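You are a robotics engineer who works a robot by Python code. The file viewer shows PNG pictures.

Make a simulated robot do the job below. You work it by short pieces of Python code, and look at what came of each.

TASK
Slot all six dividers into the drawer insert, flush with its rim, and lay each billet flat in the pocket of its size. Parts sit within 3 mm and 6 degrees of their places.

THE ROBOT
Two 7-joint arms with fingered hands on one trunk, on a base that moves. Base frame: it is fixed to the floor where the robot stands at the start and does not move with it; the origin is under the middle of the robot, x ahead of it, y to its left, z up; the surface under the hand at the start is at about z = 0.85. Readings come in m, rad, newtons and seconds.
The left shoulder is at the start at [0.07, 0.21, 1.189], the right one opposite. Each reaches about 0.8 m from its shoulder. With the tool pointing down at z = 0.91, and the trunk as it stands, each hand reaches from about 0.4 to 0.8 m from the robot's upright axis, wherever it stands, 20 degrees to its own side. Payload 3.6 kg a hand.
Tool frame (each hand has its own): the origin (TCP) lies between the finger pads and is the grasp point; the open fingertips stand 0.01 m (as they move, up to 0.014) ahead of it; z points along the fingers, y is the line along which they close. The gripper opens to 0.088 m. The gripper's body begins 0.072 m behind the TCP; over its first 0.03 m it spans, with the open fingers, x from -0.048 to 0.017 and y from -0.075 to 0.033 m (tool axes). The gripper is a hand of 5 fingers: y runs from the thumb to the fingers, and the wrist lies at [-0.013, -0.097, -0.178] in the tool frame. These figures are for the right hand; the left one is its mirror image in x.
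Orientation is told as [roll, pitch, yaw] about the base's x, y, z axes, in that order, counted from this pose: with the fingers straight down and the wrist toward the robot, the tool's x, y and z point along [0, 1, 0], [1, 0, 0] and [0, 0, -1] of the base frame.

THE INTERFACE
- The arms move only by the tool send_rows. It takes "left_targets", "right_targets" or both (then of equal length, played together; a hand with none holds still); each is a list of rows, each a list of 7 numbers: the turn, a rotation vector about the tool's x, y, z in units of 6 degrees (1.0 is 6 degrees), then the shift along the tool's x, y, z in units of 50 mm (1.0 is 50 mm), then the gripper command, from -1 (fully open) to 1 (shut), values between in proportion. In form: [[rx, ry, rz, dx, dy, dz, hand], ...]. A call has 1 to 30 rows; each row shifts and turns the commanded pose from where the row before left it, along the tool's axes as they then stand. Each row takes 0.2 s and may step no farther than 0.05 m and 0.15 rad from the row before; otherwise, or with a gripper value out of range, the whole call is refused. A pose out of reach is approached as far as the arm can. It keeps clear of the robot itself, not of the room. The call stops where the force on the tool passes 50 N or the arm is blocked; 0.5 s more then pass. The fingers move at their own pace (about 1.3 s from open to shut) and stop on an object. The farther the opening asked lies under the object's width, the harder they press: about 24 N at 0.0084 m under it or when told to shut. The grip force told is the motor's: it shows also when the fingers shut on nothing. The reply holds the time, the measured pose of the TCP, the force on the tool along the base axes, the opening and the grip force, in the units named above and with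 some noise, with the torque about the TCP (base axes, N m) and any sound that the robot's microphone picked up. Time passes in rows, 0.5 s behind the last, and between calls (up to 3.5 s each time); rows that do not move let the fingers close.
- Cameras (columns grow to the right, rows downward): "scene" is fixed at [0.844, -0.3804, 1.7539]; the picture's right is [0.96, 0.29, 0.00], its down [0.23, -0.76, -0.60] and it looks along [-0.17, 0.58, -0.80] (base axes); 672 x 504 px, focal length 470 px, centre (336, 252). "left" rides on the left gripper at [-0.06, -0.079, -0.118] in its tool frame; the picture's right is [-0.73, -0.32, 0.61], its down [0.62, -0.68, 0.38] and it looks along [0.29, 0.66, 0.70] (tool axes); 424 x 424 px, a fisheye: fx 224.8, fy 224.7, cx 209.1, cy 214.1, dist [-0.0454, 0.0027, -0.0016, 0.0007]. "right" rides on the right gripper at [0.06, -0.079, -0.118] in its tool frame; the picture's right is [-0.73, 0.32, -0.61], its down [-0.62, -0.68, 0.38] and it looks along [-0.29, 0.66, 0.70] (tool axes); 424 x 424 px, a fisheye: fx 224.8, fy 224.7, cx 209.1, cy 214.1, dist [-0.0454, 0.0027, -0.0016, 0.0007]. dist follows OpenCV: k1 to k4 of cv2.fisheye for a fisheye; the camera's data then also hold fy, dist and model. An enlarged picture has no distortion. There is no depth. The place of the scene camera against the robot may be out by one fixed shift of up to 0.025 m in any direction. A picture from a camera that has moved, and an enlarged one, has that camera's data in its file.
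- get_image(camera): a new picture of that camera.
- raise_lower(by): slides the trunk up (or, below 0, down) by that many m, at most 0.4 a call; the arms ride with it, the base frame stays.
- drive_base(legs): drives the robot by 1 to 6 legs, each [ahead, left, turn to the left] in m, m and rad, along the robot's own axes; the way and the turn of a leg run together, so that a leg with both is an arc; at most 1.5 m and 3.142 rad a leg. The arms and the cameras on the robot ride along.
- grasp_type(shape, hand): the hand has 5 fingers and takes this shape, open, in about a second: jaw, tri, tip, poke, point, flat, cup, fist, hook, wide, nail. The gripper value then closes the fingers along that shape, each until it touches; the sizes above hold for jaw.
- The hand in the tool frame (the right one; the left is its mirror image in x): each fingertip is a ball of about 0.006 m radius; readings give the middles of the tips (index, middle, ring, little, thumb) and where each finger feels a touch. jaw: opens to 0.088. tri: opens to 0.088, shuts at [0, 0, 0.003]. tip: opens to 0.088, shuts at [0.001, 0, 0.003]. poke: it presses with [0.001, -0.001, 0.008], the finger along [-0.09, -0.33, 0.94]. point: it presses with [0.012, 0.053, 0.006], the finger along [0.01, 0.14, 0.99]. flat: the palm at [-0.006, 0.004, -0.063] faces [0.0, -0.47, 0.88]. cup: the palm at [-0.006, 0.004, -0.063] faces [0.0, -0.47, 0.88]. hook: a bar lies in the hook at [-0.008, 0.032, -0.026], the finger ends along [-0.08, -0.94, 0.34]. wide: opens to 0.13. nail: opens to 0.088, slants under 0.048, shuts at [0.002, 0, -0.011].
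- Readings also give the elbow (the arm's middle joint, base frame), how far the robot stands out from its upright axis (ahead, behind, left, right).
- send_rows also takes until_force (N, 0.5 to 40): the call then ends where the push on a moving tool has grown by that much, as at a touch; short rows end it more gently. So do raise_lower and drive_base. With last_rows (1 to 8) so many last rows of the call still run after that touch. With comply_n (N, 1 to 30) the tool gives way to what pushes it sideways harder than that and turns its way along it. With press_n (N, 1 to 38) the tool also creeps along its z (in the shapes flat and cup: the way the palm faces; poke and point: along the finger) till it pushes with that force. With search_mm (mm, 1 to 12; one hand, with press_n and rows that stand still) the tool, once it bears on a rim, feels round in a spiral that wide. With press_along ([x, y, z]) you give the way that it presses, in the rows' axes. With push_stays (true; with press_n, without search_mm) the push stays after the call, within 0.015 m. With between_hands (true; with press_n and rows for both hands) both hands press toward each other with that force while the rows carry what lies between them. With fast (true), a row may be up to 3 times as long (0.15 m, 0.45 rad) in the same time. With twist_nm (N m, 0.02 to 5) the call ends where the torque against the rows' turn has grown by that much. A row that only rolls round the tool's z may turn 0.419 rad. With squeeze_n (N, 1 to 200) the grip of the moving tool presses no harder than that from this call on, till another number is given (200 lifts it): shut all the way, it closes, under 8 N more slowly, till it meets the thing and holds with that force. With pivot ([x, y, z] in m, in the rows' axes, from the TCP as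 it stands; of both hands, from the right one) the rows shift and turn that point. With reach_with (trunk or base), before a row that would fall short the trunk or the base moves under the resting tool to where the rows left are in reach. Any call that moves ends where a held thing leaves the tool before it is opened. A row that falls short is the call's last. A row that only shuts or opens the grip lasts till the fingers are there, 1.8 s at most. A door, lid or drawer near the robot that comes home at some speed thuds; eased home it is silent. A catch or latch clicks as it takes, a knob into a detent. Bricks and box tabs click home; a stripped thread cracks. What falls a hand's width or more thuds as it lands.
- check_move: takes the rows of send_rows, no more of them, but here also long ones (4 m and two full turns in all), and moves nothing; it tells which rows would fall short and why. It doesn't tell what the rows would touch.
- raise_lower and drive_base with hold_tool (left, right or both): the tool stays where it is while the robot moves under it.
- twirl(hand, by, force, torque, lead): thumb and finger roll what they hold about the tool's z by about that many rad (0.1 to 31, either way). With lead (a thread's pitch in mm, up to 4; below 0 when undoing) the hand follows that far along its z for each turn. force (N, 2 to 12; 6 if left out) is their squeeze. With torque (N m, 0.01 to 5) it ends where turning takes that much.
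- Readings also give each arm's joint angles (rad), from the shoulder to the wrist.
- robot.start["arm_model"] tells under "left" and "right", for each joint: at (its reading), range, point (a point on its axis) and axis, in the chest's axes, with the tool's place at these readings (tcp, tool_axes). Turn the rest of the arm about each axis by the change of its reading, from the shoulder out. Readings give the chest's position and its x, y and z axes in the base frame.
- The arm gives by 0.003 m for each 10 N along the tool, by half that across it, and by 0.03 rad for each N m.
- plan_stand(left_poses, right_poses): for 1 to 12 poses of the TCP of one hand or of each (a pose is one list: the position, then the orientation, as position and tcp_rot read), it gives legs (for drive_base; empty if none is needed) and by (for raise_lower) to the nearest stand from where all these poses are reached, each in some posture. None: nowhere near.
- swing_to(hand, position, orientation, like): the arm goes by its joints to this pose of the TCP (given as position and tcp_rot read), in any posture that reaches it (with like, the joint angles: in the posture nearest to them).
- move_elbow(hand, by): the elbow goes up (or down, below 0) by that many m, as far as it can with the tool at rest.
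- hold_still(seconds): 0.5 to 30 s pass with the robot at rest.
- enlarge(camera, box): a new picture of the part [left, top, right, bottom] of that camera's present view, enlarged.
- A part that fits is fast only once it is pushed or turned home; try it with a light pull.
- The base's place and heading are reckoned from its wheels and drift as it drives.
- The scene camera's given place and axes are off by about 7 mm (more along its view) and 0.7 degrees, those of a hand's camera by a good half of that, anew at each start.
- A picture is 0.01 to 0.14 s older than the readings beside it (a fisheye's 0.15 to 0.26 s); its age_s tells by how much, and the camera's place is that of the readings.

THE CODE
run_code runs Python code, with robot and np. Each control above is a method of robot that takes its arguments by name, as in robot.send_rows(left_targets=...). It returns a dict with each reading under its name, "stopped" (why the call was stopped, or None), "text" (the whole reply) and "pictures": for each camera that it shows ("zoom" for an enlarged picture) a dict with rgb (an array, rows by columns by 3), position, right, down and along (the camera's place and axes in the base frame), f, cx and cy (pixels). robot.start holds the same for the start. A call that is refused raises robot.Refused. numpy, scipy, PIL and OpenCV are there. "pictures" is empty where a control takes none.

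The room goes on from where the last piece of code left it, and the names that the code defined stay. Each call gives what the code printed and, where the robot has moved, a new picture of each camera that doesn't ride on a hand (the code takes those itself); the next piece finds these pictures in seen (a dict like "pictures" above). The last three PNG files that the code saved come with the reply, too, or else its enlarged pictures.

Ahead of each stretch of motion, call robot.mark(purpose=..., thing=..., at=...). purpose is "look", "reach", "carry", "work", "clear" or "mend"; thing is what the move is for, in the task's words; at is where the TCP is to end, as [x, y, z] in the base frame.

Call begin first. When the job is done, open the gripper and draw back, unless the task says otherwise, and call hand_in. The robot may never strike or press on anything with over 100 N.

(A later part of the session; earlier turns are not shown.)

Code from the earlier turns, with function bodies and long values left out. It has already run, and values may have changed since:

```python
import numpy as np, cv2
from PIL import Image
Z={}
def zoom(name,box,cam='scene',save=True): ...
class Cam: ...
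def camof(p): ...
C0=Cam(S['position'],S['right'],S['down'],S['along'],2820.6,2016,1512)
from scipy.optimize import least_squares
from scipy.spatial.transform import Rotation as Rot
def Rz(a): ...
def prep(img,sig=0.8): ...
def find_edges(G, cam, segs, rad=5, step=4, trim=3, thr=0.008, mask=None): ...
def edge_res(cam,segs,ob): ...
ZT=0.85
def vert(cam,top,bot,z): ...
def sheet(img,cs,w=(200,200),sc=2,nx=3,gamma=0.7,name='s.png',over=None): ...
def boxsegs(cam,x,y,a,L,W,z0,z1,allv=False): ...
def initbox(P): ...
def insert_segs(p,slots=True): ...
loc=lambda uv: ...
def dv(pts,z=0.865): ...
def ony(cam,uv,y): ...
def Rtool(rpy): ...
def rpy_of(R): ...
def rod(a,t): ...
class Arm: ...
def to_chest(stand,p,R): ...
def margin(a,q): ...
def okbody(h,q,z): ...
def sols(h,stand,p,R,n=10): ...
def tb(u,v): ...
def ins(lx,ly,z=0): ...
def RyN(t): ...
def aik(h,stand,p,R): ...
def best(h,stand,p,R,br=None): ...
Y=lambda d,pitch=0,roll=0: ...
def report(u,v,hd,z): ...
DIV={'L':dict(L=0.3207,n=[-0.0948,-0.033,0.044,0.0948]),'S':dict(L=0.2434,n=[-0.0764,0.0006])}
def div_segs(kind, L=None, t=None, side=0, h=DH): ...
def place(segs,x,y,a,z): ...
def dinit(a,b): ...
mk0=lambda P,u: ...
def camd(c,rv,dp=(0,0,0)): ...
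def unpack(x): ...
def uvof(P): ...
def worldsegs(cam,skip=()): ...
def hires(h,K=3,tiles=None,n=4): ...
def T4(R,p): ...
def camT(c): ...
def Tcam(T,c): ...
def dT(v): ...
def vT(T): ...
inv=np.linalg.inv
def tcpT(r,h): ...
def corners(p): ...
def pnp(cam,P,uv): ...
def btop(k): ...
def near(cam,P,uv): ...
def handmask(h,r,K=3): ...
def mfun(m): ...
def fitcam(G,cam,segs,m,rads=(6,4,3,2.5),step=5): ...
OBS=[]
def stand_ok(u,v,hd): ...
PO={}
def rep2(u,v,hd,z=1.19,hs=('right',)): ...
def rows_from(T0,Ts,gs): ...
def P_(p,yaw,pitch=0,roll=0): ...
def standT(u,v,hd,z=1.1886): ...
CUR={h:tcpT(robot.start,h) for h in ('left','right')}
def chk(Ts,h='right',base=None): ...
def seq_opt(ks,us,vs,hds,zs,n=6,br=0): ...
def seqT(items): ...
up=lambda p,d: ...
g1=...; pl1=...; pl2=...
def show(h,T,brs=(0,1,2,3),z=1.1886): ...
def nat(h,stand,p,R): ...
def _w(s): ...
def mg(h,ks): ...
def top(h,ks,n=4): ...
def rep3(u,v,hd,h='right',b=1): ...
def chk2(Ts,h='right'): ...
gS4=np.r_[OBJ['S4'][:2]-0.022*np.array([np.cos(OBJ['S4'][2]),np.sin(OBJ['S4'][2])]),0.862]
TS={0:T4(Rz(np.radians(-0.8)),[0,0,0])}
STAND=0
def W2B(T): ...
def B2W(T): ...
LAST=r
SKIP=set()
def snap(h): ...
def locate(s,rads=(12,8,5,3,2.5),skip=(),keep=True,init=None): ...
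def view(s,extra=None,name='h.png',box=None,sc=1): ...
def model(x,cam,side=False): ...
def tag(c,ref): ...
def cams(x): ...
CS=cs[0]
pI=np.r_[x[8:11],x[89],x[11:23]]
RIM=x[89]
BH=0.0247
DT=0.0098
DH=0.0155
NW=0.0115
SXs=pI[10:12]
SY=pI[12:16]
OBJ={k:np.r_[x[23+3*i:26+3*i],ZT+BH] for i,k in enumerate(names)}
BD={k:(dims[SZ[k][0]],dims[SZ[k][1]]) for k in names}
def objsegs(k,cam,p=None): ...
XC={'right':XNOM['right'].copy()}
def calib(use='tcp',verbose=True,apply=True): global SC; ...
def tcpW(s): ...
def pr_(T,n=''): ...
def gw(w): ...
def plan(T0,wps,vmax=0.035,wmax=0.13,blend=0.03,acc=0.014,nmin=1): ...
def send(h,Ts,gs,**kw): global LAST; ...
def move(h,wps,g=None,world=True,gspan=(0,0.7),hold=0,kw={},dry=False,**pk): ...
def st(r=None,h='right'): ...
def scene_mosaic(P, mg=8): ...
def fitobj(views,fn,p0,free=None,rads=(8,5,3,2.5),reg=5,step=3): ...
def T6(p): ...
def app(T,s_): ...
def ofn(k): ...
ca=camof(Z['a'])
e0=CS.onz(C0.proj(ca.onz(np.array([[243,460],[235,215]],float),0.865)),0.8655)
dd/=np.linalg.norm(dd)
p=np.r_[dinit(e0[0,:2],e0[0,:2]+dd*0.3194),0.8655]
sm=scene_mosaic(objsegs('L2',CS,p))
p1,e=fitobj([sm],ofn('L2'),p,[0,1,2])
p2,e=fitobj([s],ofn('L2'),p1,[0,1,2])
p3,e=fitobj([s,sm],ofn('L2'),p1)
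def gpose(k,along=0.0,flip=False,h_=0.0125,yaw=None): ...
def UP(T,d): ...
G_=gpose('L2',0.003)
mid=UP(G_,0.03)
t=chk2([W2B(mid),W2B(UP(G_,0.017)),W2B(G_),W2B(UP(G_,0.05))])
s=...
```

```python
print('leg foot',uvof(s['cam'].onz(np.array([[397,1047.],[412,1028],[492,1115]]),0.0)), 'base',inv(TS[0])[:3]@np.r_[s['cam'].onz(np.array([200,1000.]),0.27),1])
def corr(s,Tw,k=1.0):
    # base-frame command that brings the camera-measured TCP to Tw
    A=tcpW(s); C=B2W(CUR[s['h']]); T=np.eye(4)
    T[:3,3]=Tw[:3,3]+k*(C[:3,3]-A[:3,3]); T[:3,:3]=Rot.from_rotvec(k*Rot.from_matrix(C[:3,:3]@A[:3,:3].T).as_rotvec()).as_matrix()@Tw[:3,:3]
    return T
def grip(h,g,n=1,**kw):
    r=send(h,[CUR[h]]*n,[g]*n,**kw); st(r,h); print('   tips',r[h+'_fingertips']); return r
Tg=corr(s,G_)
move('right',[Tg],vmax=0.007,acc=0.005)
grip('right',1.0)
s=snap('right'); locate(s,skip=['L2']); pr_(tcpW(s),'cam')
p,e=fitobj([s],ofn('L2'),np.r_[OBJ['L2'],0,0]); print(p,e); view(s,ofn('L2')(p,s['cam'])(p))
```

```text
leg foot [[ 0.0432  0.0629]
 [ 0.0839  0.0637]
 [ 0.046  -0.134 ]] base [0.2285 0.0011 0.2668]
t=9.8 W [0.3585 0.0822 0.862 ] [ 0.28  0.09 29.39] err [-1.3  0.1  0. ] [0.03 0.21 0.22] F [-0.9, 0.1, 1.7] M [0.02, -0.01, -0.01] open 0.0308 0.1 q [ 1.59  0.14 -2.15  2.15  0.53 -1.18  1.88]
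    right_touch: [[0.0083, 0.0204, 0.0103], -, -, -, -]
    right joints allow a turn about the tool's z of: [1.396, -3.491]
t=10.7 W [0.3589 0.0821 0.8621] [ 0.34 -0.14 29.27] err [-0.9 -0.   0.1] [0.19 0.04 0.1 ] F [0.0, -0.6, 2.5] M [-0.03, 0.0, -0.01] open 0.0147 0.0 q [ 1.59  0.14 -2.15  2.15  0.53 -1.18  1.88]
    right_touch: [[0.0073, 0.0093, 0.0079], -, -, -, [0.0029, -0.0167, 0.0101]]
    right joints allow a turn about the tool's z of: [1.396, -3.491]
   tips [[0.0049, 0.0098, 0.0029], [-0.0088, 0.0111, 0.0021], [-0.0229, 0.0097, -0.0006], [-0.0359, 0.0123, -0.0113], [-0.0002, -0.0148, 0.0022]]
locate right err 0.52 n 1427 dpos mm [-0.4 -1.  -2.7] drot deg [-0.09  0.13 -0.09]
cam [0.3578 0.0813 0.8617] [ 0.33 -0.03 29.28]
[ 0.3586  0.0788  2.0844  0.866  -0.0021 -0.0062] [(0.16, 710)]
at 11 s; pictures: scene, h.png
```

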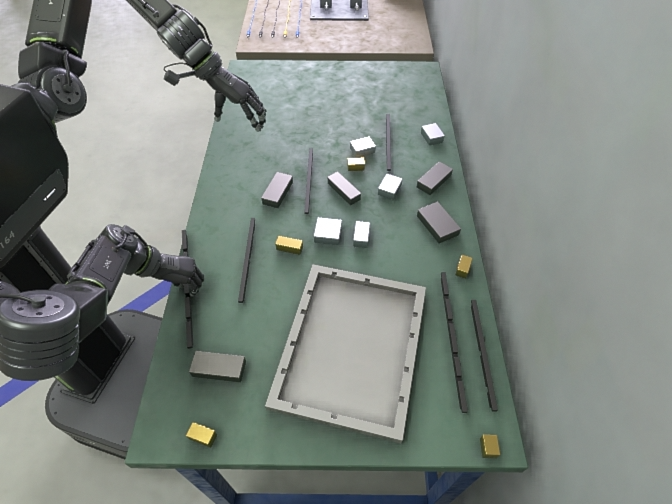

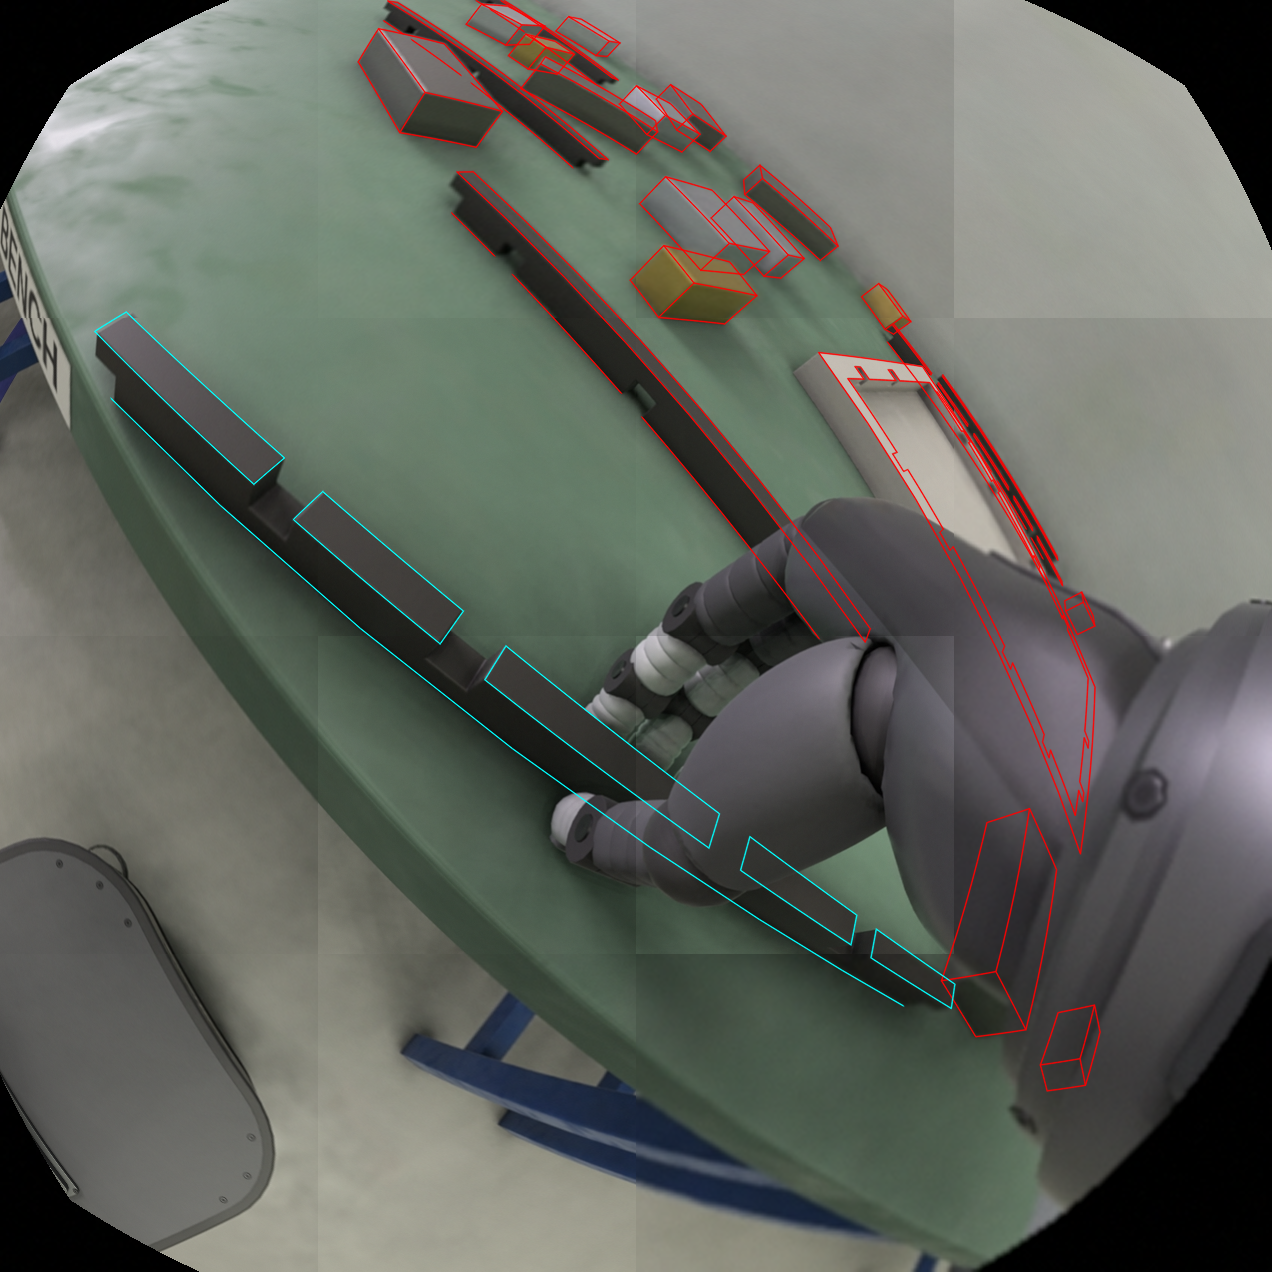

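```python
T=UP(CUR['right'],0.002); r=send('right',[T,T,T,T],[1,1,1,1]); st(r); print(r['right_fingertips'])
s=snap('right'); locate(s,skip=['L2'],keep=False); pr_(tcpW(s),'cam')
p,e=fitobj([s],ofn('L2'),p); print(p,e); view(s,ofn('L2')(p,s['cam'])(p),box=(400,560,900,1000),sc=2); print(inv(tcpW(s))@T6(p))
```

```text
t=11.9 W [0.3602 0.0813 0.8633] [ 0.34 -0.03 29.27] err [ 0.5 -0.7 -0.7] [0.14 0.14 0.1 ] F [0.3, 0.0, -0.1] M [0.02, 0.02, -0.01] open 0.0016 24.0 q [ 1.61  0.14 -2.15  2.16  0.54 -1.18  1.89]
    right_touch: [[0.0053, 0.0045, 0.0037], [-0.0082, 0.0009, 0.0027], [-0.0222, 0.0005, -0.0001], -, [0.0016, -0.0067, 0.0016]]
    right joints allow a turn about the tool's z of: [1.396, -2.967]
[[0.005, 0.007, 0.003], [-0.0086, 0.006, 0.0025], [-0.0234, 0.004, 0.0006], [-0.0364, 0.0012, -0.0109], [0.0019, -0.0098, 0.0024]]
locate right err 0.52 n 1441 dpos mm [-0.1 -2.  -3.4] drot deg [-0.06  0.01 -0.05]
cam [0.3579 0.0812 0.8625] [ 0.29  0.05 29.27]
[ 0.3608  0.0804  2.0692  0.8603 -0.1825  0.0246] [(1.13, 152)]
[[ 0.9995  0.0068  0.0314 -0.0021]
 [ 0.0125 -0.9832 -0.1819  0.0022]
 [ 0.0297  0.1822 -0.9828  0.0022]
 [ 0.      0.      0.      1.    ]]
at 12 s; pictures: scene, h.png
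```

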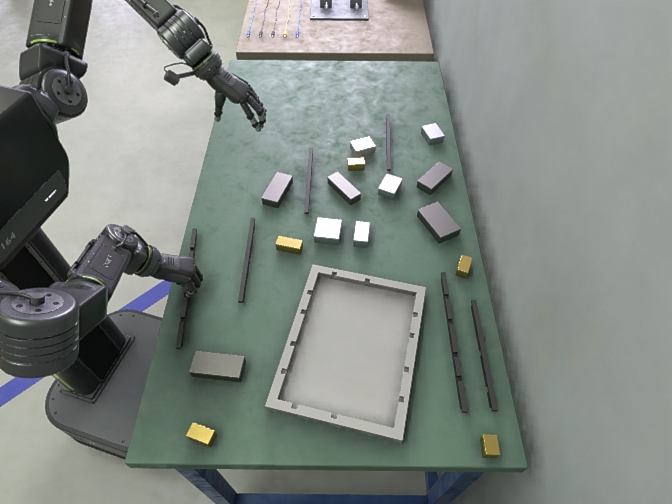

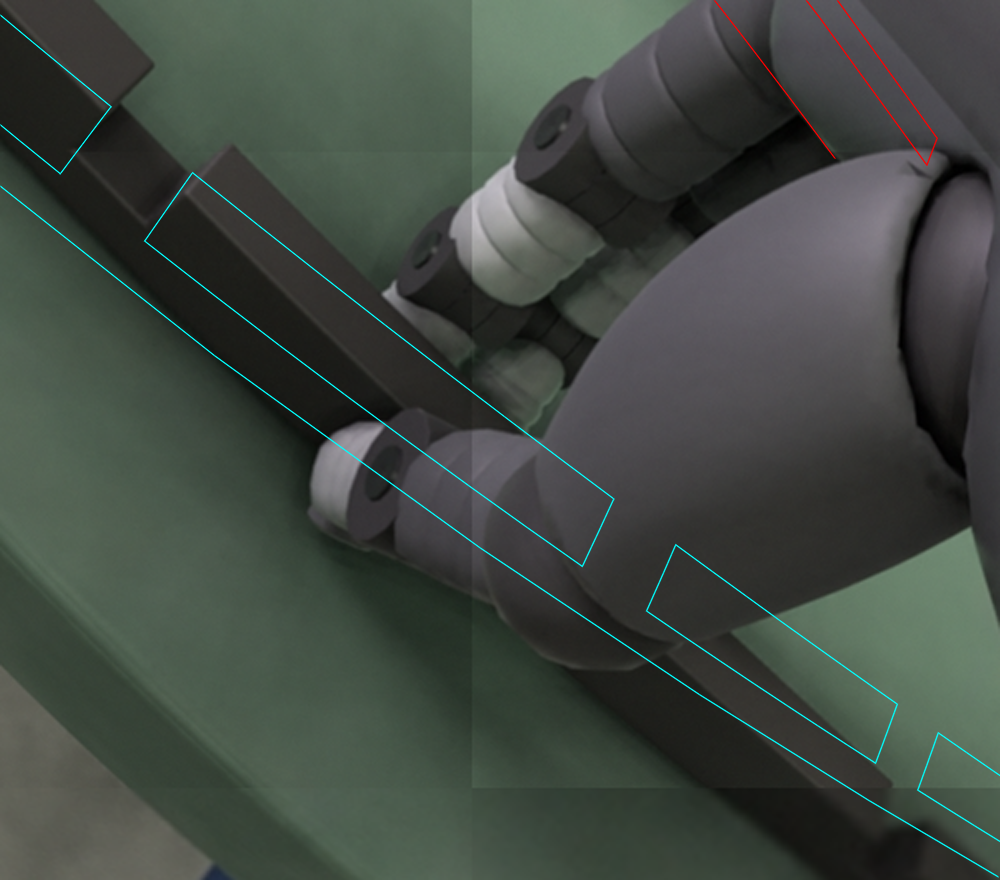

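```python
def search(views,fn,p0,grid_,rad=5):
    # coarse search: most edge support
    best_=None
    for d in grid_:
        p=np.array(p0)+d; sc=0
        for v in views:
            try: ob=find_edges(v['G'],v['cam'],fn(p,v['cam'])(p),rad,step=8,mask=mfun(v['m']),thr=0.012); sc+=len(ob[0])
            except Exception: pass
        if best_ is None or sc>best_[0]: best_=(sc,p)
    return best_[1]
p0=np.r_[0.3586,0.0788,2.0844,0.866,0,0]
p=search([s],ofn('L2'),p0,[np.r_[dx,dx*0.55,np.radians(a),0,0,0] for a in np.arange(-14,0,1.) for dx in (-0.002,0,0.002)])
p,e=fitobj([s],ofn('L2'),p,rads=(8,6,5,4,3,2.5)); print(p,e); view(s,ofn('L2')(p,s['cam'])(p)); HOLD=inv(tcpW(s))@T6(p); print(HOLD)
```

```text
[ 0.3583  0.0792  1.9471  0.8666  0.0871 -0.0044] [(0.17, 735)]
[[ 0.991   0.1337 -0.0109 -0.002 ]
 [ 0.1341 -0.9873  0.0848 -0.0006]
 [ 0.0005 -0.0855 -0.9963 -0.0041]
 [ 0.      0.      0.      1.    ]]
at 12 s; pictures: h.png
```

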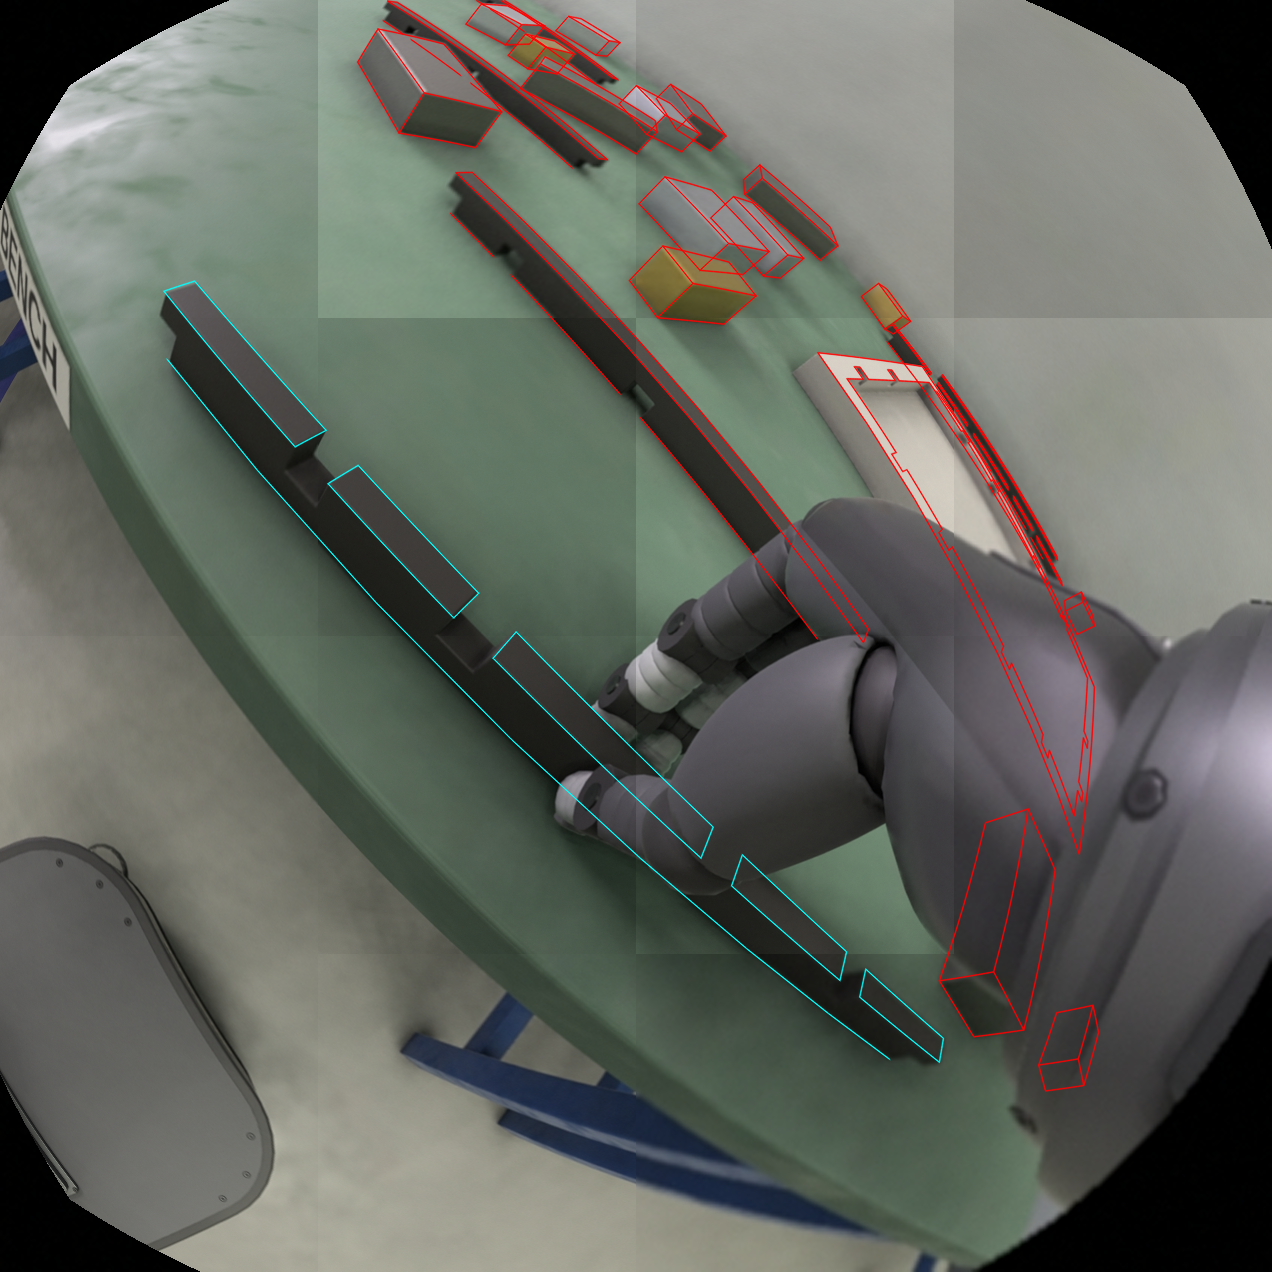

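```python
ND=0.0080; TH=0.0077; TL=0.0097
def div_full(kind,side,nd=None,th=None,tl=None,h=None,t=None):
    nd=nd or ND; th=th or TH; tl=tl or TL; h=h or DH; t=t or DT
    d=DIV[kind]; L=d['L']; s_=[tuple(map(tuple,x)) for x in div_segs(kind,t=t)]
    if side:
        y=side*t/2; add=lambda pts:[s_.append(((a[0],y,a[1]),(b[0],y,b[1]))) for a,b in zip(pts[:-1],pts[1:])]
        low=[(-L/2,0),(-L/2,-th),(-L/2+tl,-th),(-L/2+tl,-h)]
        for u in d['n']:
            if kind=='S': low+=[(u-NW/2,-h),(u-NW/2,-h+nd),(u+NW/2,-h+nd),(u+NW/2,-h)]
            else: add([(u-NW/2,0),(u-NW/2,-nd),(u+NW/2,-nd),(u+NW/2,0)])
        add(low+[(L/2-tl,-h),(L/2-tl,-th),(L/2,-th),(L/2,0)])
    return np.array(s_,float)
def dside(T,cam,thr=0.2):
    v=(inv(T)@np.r_[cam.p,1])[:3]; d=v[1]/np.hypot(v[1],v[2]); return int(np.sign(d)) if abs(d)>thr else 0
def dfn(kind):
    def fn(p,cam):
        sd=dside(T6(p),cam); return lambda q: app(T6(q),div_full(kind,sd,*q[6:]))
    return fn
p2,e=fitobj([s],dfn('L'),np.r_[p,ND,TH,TL,DH,DT],rads=(4,3,2.5),step=2); print(p2,e)
p3,e=fitobj([s],dfn('L'),p,rads=(4,3,2.5),step=2); print(p3,e)
view(s,dfn('L')(p2,s['cam'])(p2),box=(130,260,630,760),sc=2)
def rel(A,T): return inv(A)@T
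def Pw(k,y=None): return P_(*[PO[k][0],k[-1] if y is None else y])
for (u,v,hd) in [(-0.05,0.42,22),(-0.07,0.42,30),(-0.07,0.38,30),(-0.1,0.42,40)]:
    A=lambda z:standT(u,v,hd,z); C0_=UP(CUR['right'],0.05)
    pre=[C0_,rel(A(1.28),P_(up(pl2,.05),11)),rel(A(1.28),P_(pl2,11))]
    print(u,v,hd,stand_ok(u,v,hd))
    print('  L1',chk2(pre+[rel(A(1.28),T) for T in (P_(up(g1,.05),16),P_(g1,16),P_(up((g1+pl1)/2,.06),100),P_(up(pl1,.05),191),P_(pl1,191))]))
    for z in (1.28,1.33,1.38):
        print('  S1',z,chk2(pre+[rel(A(z),T) for T in (UP(Pw(('g','S1',16)),.05),Pw(('g','S1',16)),UP(Pw(('s',1,93),100),.05),Pw(('s',1,93),100))])[:150])
    print('  S4',chk2(pre+[rel(A(1.22),T) for T in (P_(up(gS4,.05),16),P_(gS4,16),UP(Pw(('g','br5',15)),.05),Pw(('g','br5',15)))])[:150])
```

```text
[ 0.3586  0.0794  1.9444  0.8662  0.0984 -0.0006  0.0084  0.0068  0.0101  0.0154  0.01  ] [(0.14, 1226)]
[ 0.3584  0.0792  1.9454  0.8665  0.0878 -0.002 ] [(0.24, 1224)]
-0.05 0.42 22 True
  L1 every row is in reach
  S1 1.28 SHORT: row 4, 5, 6 (row 4: joint 3, 6 at its end ; short by 0.171 m and 0.052 rad; another posture of the arm reaches the last pose)
  S1 1.33 SHORT: row 4, 5, 6 (row 4: joint 3, 6 at its end ; short by 0.158 m and 0.07 rad; another posture of the arm reaches the last pose)
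  S1 1.38 SHORT: row 4, 5, 6 (row 4: joint 3, 6 at its end ; short by 0.148 m and 0.07 rad; another posture of the arm reaches the last pose)
  S4 every row is in reach
-0.07 0.42 30 True
  L1 every row is in reach
  S1 1.28 SHORT: row 4, 5, 6 (row 4: joint 3, 6 at its end ; short by 0.171 m and 0.07 rad; another posture of the arm reaches the last pose)
  S1 1.33 SHORT: row 4, 5, 6 (row 4: joint 3, 6 at its end ; short by 0.17 m and 0.052 rad; another posture of the arm reaches the last pose)
  S1 1.38 SHORT: row 4, 5, 6 (row 4: joint 3, 6 at its end ; short by 0.17 m and 0.052 rad; another posture of the arm reaches the last pose)
  S4 every row is in reach
-0.07 0.38 30 True
  L1 every row is in reach
  S1 1.28 SHORT: row 4, 5, 6 (row 4: joint 3, 6 at its end ; short by 0.182 m and 0.052 rad; another posture of the arm reaches the last pose)
  S1 1.33 SHORT: row 4, 5, 6 (row 4: joint 3, 6 at its end ; short by 0.177 m and 0.052 rad; another posture of the arm reaches the last pose)
  S1 1.38 SHORT: row 4, 5, 6 (row 4: joint 3, 6 at its end ; short by 0.171 m and 0.052 rad; another posture of the arm reaches the last pose)
  S4 every row is in reach
-0.1 0.42 40 True
  L1 every row is in reach
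  S1 1.28 SHORT: row 4, 5, 6 (row 4: joint 3, 6 at its end ; short by 0.175 m and 0.052 rad; another posture of the arm reaches the last pose)
  S1 1.33 SHORT: row 4, 5, 6 (row 4: joint 3, 6 at its end ; short by 0.167 m and 0.035 rad; another posture of the arm reaches the last pose)
  S1 1.38 SHORT: row 4, 5, 6 (row 4: joint 3, 6 at its end ; short by 0.162 m and 0.035 rad; another posture of the arm reaches the last pose)
  S4 every row is in reach
at 12 s; pictures: scene, h.png
```

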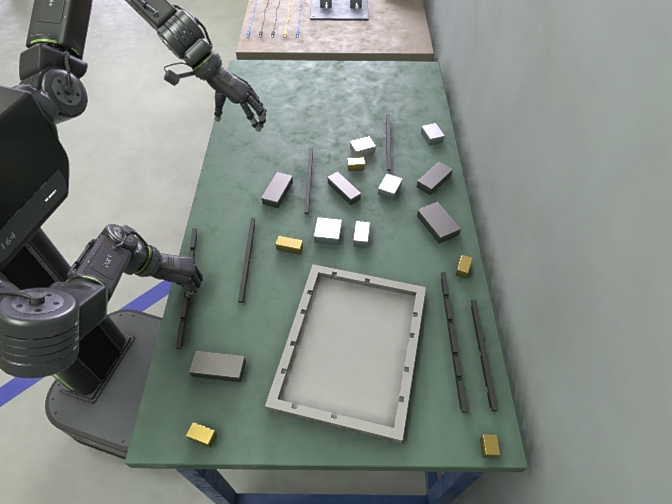

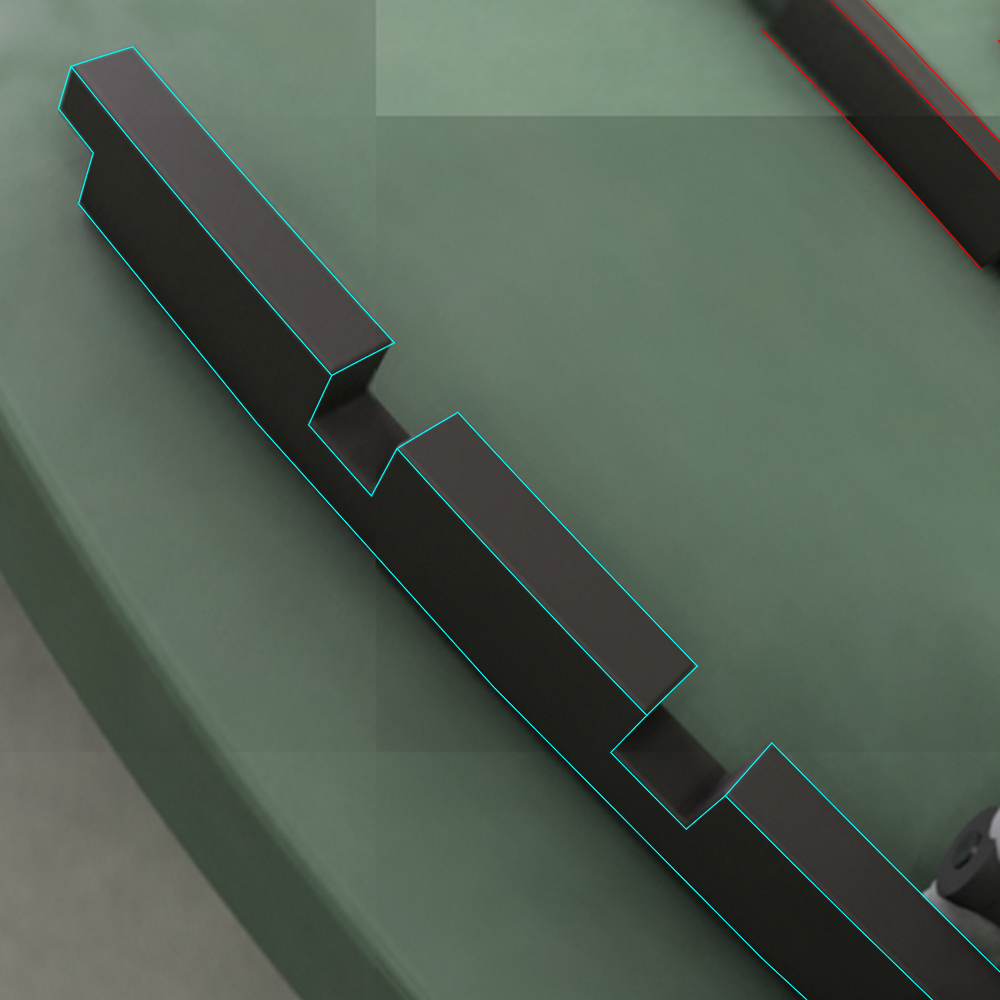

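```python
ND=0.0084; TH=0.0068; TL=0.0101; DT=0.0100
HOLD=inv(tcpW(s))@T6(p2); SKIP.add('L2')
def slotL(i,flip=False): return T4(Rz(pI[2]+np.pi/2),ins(SXs[i],0,RIM))
def slotS(j): return T4(Rz(pI[2]),ins(0,SY[j],RIM))
def drive_to(u,v,hd,**kw):
    global LAST,STAND
    x,y,th=LAST['robot x, y, heading']; Tw=W2B(T4(Rz(np.radians(hd)),[*tb(u,v),0.86]))
    a=np.arctan2(Tw[1,0],Tw[0,0])-th; d=Rz(th)[:2,:2].T@(Tw[:2,3]-[x,y])
    V=np.array([[np.sin(a),np.cos(a)-1],[1-np.cos(a),np.sin(a)]])/a if abs(a)>1e-3 else np.eye(2)
    leg=[*map(float,np.linalg.solve(V,d)),float(a)]; print('leg',np.round(leg,3),'goal',Tw[:2,3].round(3),round(a+th,3))
    r=robot.drive_base(legs=[leg],**kw); LAST=r; print(r['stopped'],r['robot x, y, heading'])
    new=max(TS)+1; TS[new]=TS[STAND].copy(); STAND=new
    for h in CUR: CUR[h]=tcpT(r,h)
    st(r); return r
def trunk(z=None,by=None):
    global LAST
    by=z-LAST['chest position'][2] if by is None else by
    r=robot.raise_lower(by=float(by)); LAST=r
    for h in CUR: CUR[h]=tcpT(r,h)
    print(r['stopped'],r['chest position']); st(r); return r
robot.mark(purpose='carry',thing='near long divider',at=W2B(slotL(1)@inv(HOLD))[:3,3].tolist())
trunk(1.28)
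if LAST['right_finger_force']>10: drive_to(-0.07,0.42,30)
```

```text
None [0.0033, 0.0016, 1.2766]
t=13.8 W [0.36   0.0819 0.9554] [ 0.39  0.09 29.39] err [0. 0. 0.] [-0.  0. -0.] F [-0.1, -0.6, 0.0] M [0.02, -0.01, -0.02] open 0.0004 23.7 q [ 1.62  0.14 -2.15  2.17  0.55 -1.18  1.89]
    right_touch: [[0.0065, 0.0042, 0.0044], [-0.0101, 0.001, 0.0028], [-0.0224, 0.001, -0.0002], -, [0.0008, -0.0072, 0.0023]]
leg [0.245 0.015 0.536] goal [0.231 0.077] 0.535
None [0.2284, 0.0737, 0.506]
t=16.2 W [0.5154 0.3212 0.9525] [ 0.42  0.27 58.67] err [0. 0. 0.] [-0. -0.  0.] F [0.2, -0.4, 0.6] M [0.02, 0.01, -0.01] open 0.0011 24.5 q [ 1.62  0.14 -2.15  2.17  0.55 -1.18  1.89]
    right_touch: [[0.0047, 0.002, 0.0022], [-0.0105, 0.0019, 0.0034], [-0.0234, 0.0012, 0.0012], -, [-0.0012, -0.008, 0.0017]]
at 16 s; pictures: scene
```

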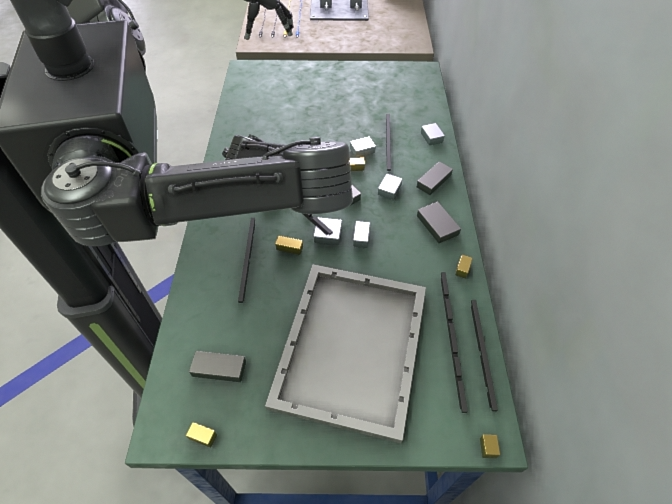

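```python
HELD={'right':('L2',HOLD)}
def heldhull(k):
    L,W,H=(*BD[k],BH) if k in BD else (DIV[k[0]]['L'],DT,DH)
    return np.array([[x,y,z] for x in np.linspace(-L/2,L/2,12) for y in (-W/2,W/2) for z in (0,-H)])
def addmask(m,cam,T,k,grow=9):
    m=m.copy(); uv=cam.proj(app(T,heldhull(k))).reshape(12,4,2); t=np.zeros_like(m)
    for i in range(11): cv2.fillConvexPoly(t,cv2.convexHull(uv[i:i+2].reshape(-1,2).astype(np.int32)),1)
    return m|cv2.dilate(t,np.ones((2*grow+1,2*grow+1),np.uint8))
def p6(T): e=Rot.from_matrix(T[:3,:3]).as_euler('xyz'); return np.r_[T[0,3],T[1,3],e[2],T[2,3],e[0],e[1]]
def locate(s,rads=(12,8,5,3,2.5),skip=(),keep=True,init=None,coarse=False):
    h=s['h']; c0=init or Tcam(TS[STAND]@s['tcp']@XC[h],s['rep']); m=s['m']
    if HELD.get(h): m=addmask(m,Tcam(XC[h],s['rep']),HELD[h][1],HELD[h][0])
    segs=worldsegs(c0,set(skip)|SKIP); c1=c0
    if coarse:
        b=None; P=segs[:,0]*0.5+segs[:,1]*0.5
        for dx in np.arange(-0.018,0.019,0.006):
            for dy in np.arange(-0.018,0.019,0.006):
                for a in (-0.02,0,0.02):
                    T=camT(c0).copy(); T[:3,:3]=Rz(a)@T[:3,:3]; T[:2,3]+=[dx,dy]; cc=Tcam(T,c0)
                    n=len(find_edges(s['G'],cc,segs,4,step=16,mask=mfun(m),thr=0.02)[0])
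                    if b is None or n>b[0]: b=(n,cc)
        c1=b[1]
    c,ob,e,n=fitcam(s['G'],c1,segs,m,rads)
    s['cam']=c; A=camT(c)@inv(XC[h]); A0=camT(c0)@inv(XC[h])
    print('locate err',round(e,2),'n',n,'dTCP mm',np.round((A-A0)[:3,3]*1000,1),'deg',np.round(np.degrees(vT(A@inv(A0))[:3]),2))
    if keep: OBS.append(dict(h=h,cam=c,rep=camT(s['rep']),tcp=s['tcp'],stand=STAND))
    s['segs']=segs; return c
def bfn(k,vis=None):
    def fn(p,cam):
        T=T6(p); c=Tcam(inv(T)@camT(cam),cam); loc=boxsegs(c,0,0,0,*BD[k],-BH,0,False if vis is None else vis)[0]
        return lambda q: app(T6(q),loc)
    return fn
def kfn(k): return bfn(k) if k in BD else dfn(k[0])
def held(s,rads=(8,5,3,2.5),more=(),show=True,**kw):
    h=s['h']; k,H=HELD[h]; p0=p6(tcpW(s)@H); p,e=fitobj([s,*more],kfn(k),p0,rads=rads,step=2,**kw)
    H2=inv(tcpW(s))@T6(p); HELD[h]=(k,H2); d=inv(H)@H2
    print('held',k,e,'slip mm',(d[:3,3]*1e3).round(1),'deg',np.degrees(vT(d)[:3]).round(2))
    s['extra']=kfn(k)(p,s['cam'])(p)
    if show: view(s,s['extra'])
    return T6(p)
def off(T,G,n='off'):
    d=inv(G)@T; print(n,'mm',(d[:3,3]*1e3).round(2),'deg',np.degrees(vT(d)[:3]).round(2)); return d
s=snap('right'); locate(s,coarse=True); Td=held(s); calib(verbose=1)
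```

```text
locate err 0.4 n 1207 dTCP mm [-6.3  6.6  1.8] deg [ 0.18 -0.17  0.83]
held L2 [(1.02, 224)] slip mm [-1.1  0.9  0.2] deg [-2.08 -0.88  0.58]
tcp cost 8.4 Xr [-0.17 -0.12 -0.03] [0.7 1.1 2.6] tilt [-0.04  0.09] z 1.8 scale -0.0034 stands [(np.float64(-0.6), 5.1, 11.8), (np.float64(0.22), 3.4, 21.3)]
[[ 0.03 -0.03 -0.11  0.18  0.77 -0.31]
 [-0.02  0.07  0.05  1.19  0.52 -0.37]
 [-0.07  0.05  0.03 -1.09 -0.61  0.03]
 [ 0.04 -0.02  0.03 -0.44  0.19 -0.09]
 [-0.08  0.12 -0.    0.18 -0.69 -0.47]
 [ 0.14 -0.11 -0.    0.    0.    0.99]]
at 16 s; pictures: h.png
```

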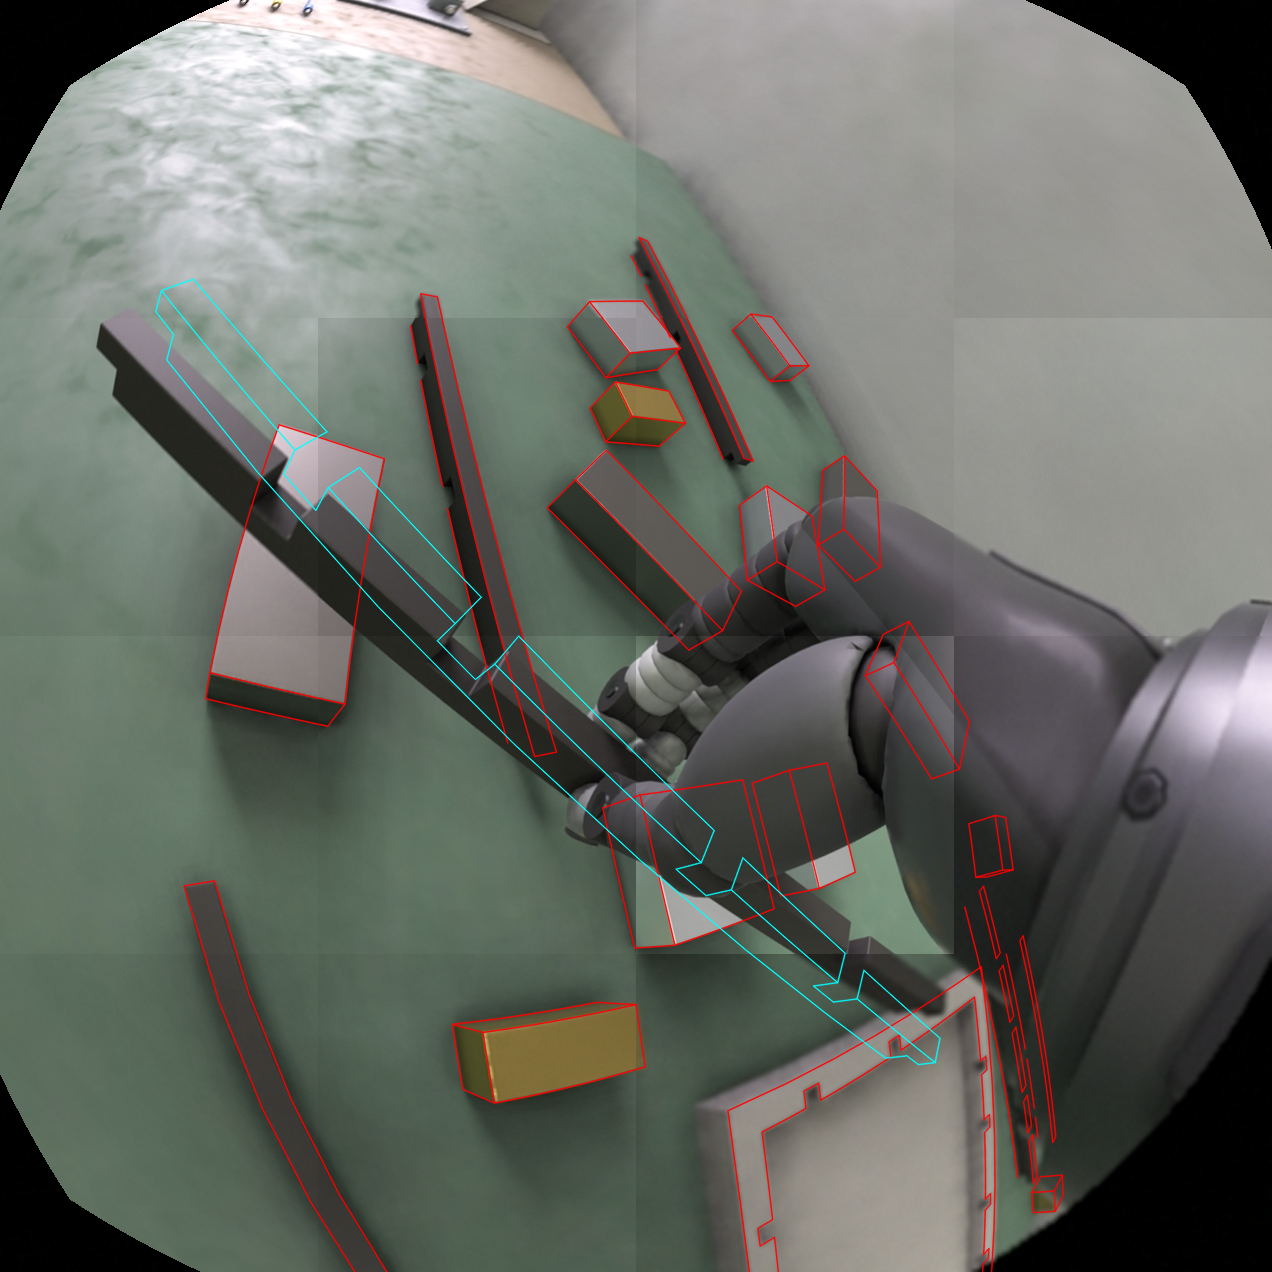

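```python
def held(s,rads=(8,5,3,2.5),more=(),show=True,srch=True,**kw):
    h=s['h']; k,H=HELD[h]; p0=p6(tcpW(s)@H)
    if srch:
        n=np.array([-np.sin(p0[2]),np.cos(p0[2])]) if k not in BD else tcpW(s)[:2,1]
        p0=search([s],kfn(k),p0,[np.r_[n*dx,np.radians(a),0,0,0] for a in (np.arange(-10,10.1,1.) if k not in BD else np.arange(-9,9.1,3.)) for dx in (-0.003,-0.0015,0,0.0015,0.003)])
    p,e=fitobj([s,*more],kfn(k),p0,rads=rads,step=2,**kw)
    H2=inv(tcpW(s))@T6(p); HELD[h]=(k,H2); d=inv(H)@H2
    print('held',k,e,'slip mm',(d[:3,3]*1e3).round(1),'deg',np.degrees(vT(d)[:3]).round(2),'| in hand',(H2[:3,3]*1e3).round(1),np.degrees(Rot.from_matrix(np.diag([1,-1,-1.])@H2[:3,:3]).as_euler('xyz')).round(2))
    s['extra']=kfn(k)(p,s['cam'])(p)
    if show: view(s,s['extra'])
    return T6(p)
def rest(t=0.5,h='right'):
    global LAST
    LAST=robot.hold_still(seconds=t); st(LAST,h); print('   tips',LAST[h+'_fingertips'])
Td=held(s); print(LAST['right_fingertips'])
rest(1.0); s=snap('right'); locate(s,keep=False); Td=held(s)
```

```text
held L2 [(0.35, 1172)] slip mm [-0.5 -0.6 -0.8] deg [1.36 0.33 6.92] | in hand [-3.5 -0.7 -3. ] [ 4.74 -0.84 -0.43]
[[0.0044, 0.0051, 0.0042], [-0.0106, 0.0061, 0.0031], [-0.0222, 0.0049, 0.0008], [-0.0348, 0.0006, -0.0107], [-0.0021, -0.0108, 0.0017]]
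t=17.2 W [0.5101 0.3261 0.9538] [ 0.45  0.14 59.53] err [-0.3 -1.   1.4] [ 0.05 -0.03  0.  ] F [0.0, -0.5, -0.1] M [-0.01, 0.01, 0.02] open 0.0011 23.8 q [ 1.62  0.14 -2.15  2.17  0.55 -1.18  1.89]
    right_touch: [[0.0053, 0.002, 0.0036], [-0.0099, 0.0023, 0.0032], [-0.0244, 0.0006, 0.0001], -, [-0.0011, -0.0083, 0.0024]]
   tips [[0.0044, 0.0051, 0.0042], [-0.0103, 0.0051, 0.0028], [-0.0246, 0.0057, 0.0012], [-0.0348, 0.0006, -0.0107], [-0.0021, -0.0108, 0.0017]]
locate err 0.36 n 1265 dTCP mm [-0.3  2.3  0.1] deg [ 0.08 -0.07 -0.01]
held L2 [(0.38, 1181)] slip mm [0.2 0.6 0.2] deg [-0.77  1.05 -0.8 ] | in hand [-3.3 -1.3 -3.3] [ 3.98  0.27 -1.14]
at 17 s; pictures: scene, h.png
```

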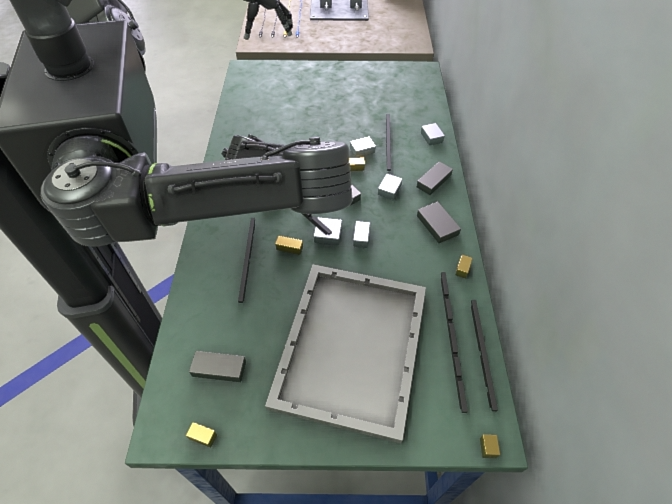

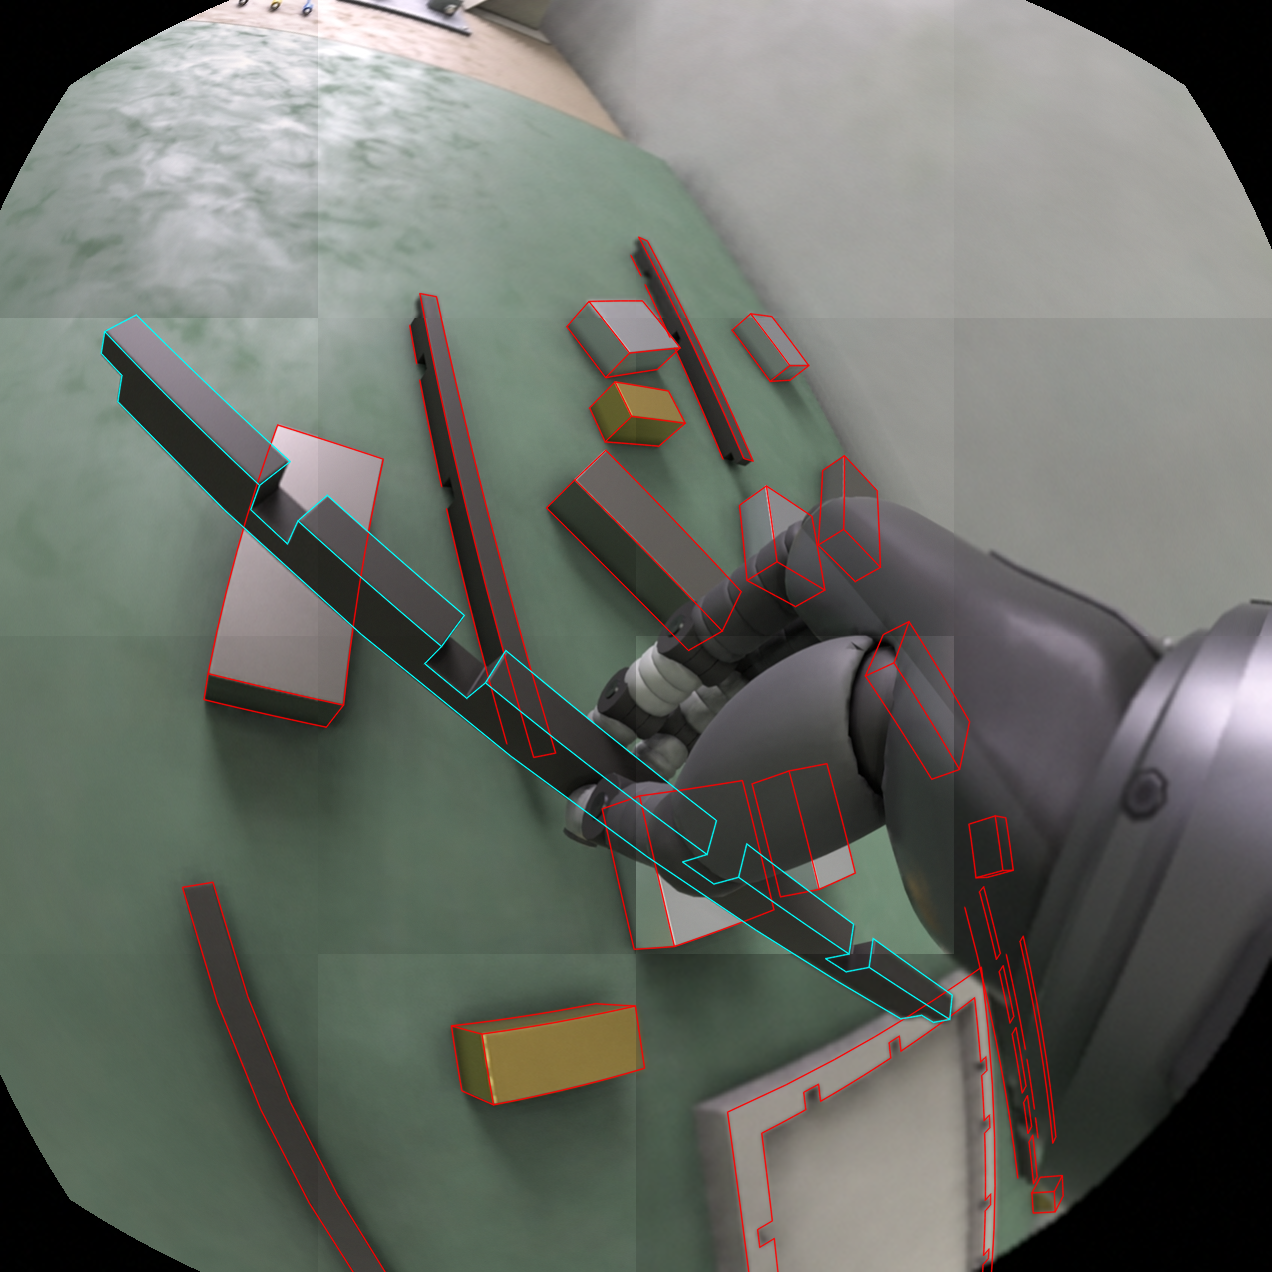

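```python
def tcp_for(h,Tobj): return Tobj@inv(HELD[h][1])
goal=slotL(1); Tp=tcp_for('right',UP(goal,DH+0.008)); pr_(Tp)
Tm=UP(Tp,0.04)
print(chk2([W2B(Tm),W2B(Tp),W2B(UP(Tp,-0.025))]))
move('right',[Tm,Tp],vmax=0.035,acc=0.010,blend=0.04,hold=1)
s=snap('right'); locate(s); Td=held(s); off(Td,goal)
sm=scene_mosaic(app(Td,heldhull('L2'))); view(sm,dfn('L')(p6(Td),CS)(p6(Td)),name='s.png',box=sm['box'])
```

```text
[0.7552 0.0482 0.891 ] [ 0.19 -3.98  4.18]
every row is in reach
t=21.0 W [0.7543 0.0464 0.8903] [ 0.59 -4.09  4.29] err [-1.  -1.8 -0.7] [ 0.41 -0.08  0.14] F [-0.3, -0.3, -0.9] M [0.01, 0.02, 0.01] open 0.001 24.5 q [ 1.4   1.12 -2.2   2.14  0.22 -1.18  2.05]
    right_touch: [[0.0047, 0.002, 0.0028], [-0.0095, 0.0015, 0.0029], [-0.0226, 0.0013, 0.0007], -, [0.0007, -0.0078, 0.0019]]
    right joints allow a turn about the tool's z of: [1.047, -1.047]
locate err 0.49 n 1021 dTCP mm [0.8 1.8 1.4] deg [ 0.08 -0.21 -0.19]
held L2 [(0.23, 1174)] slip mm [0.6 0.4 0.3] deg [-0.68 -0.14 -2.85] | in hand [-2.6 -1.6 -3.5] [ 3.28  0.31 -4.  ]
off mm [ 0.57  0.63 24.46] deg [-0.99 -0.62 -2.9 ]
at 21 s; pictures: scene, h.png, s.png
```

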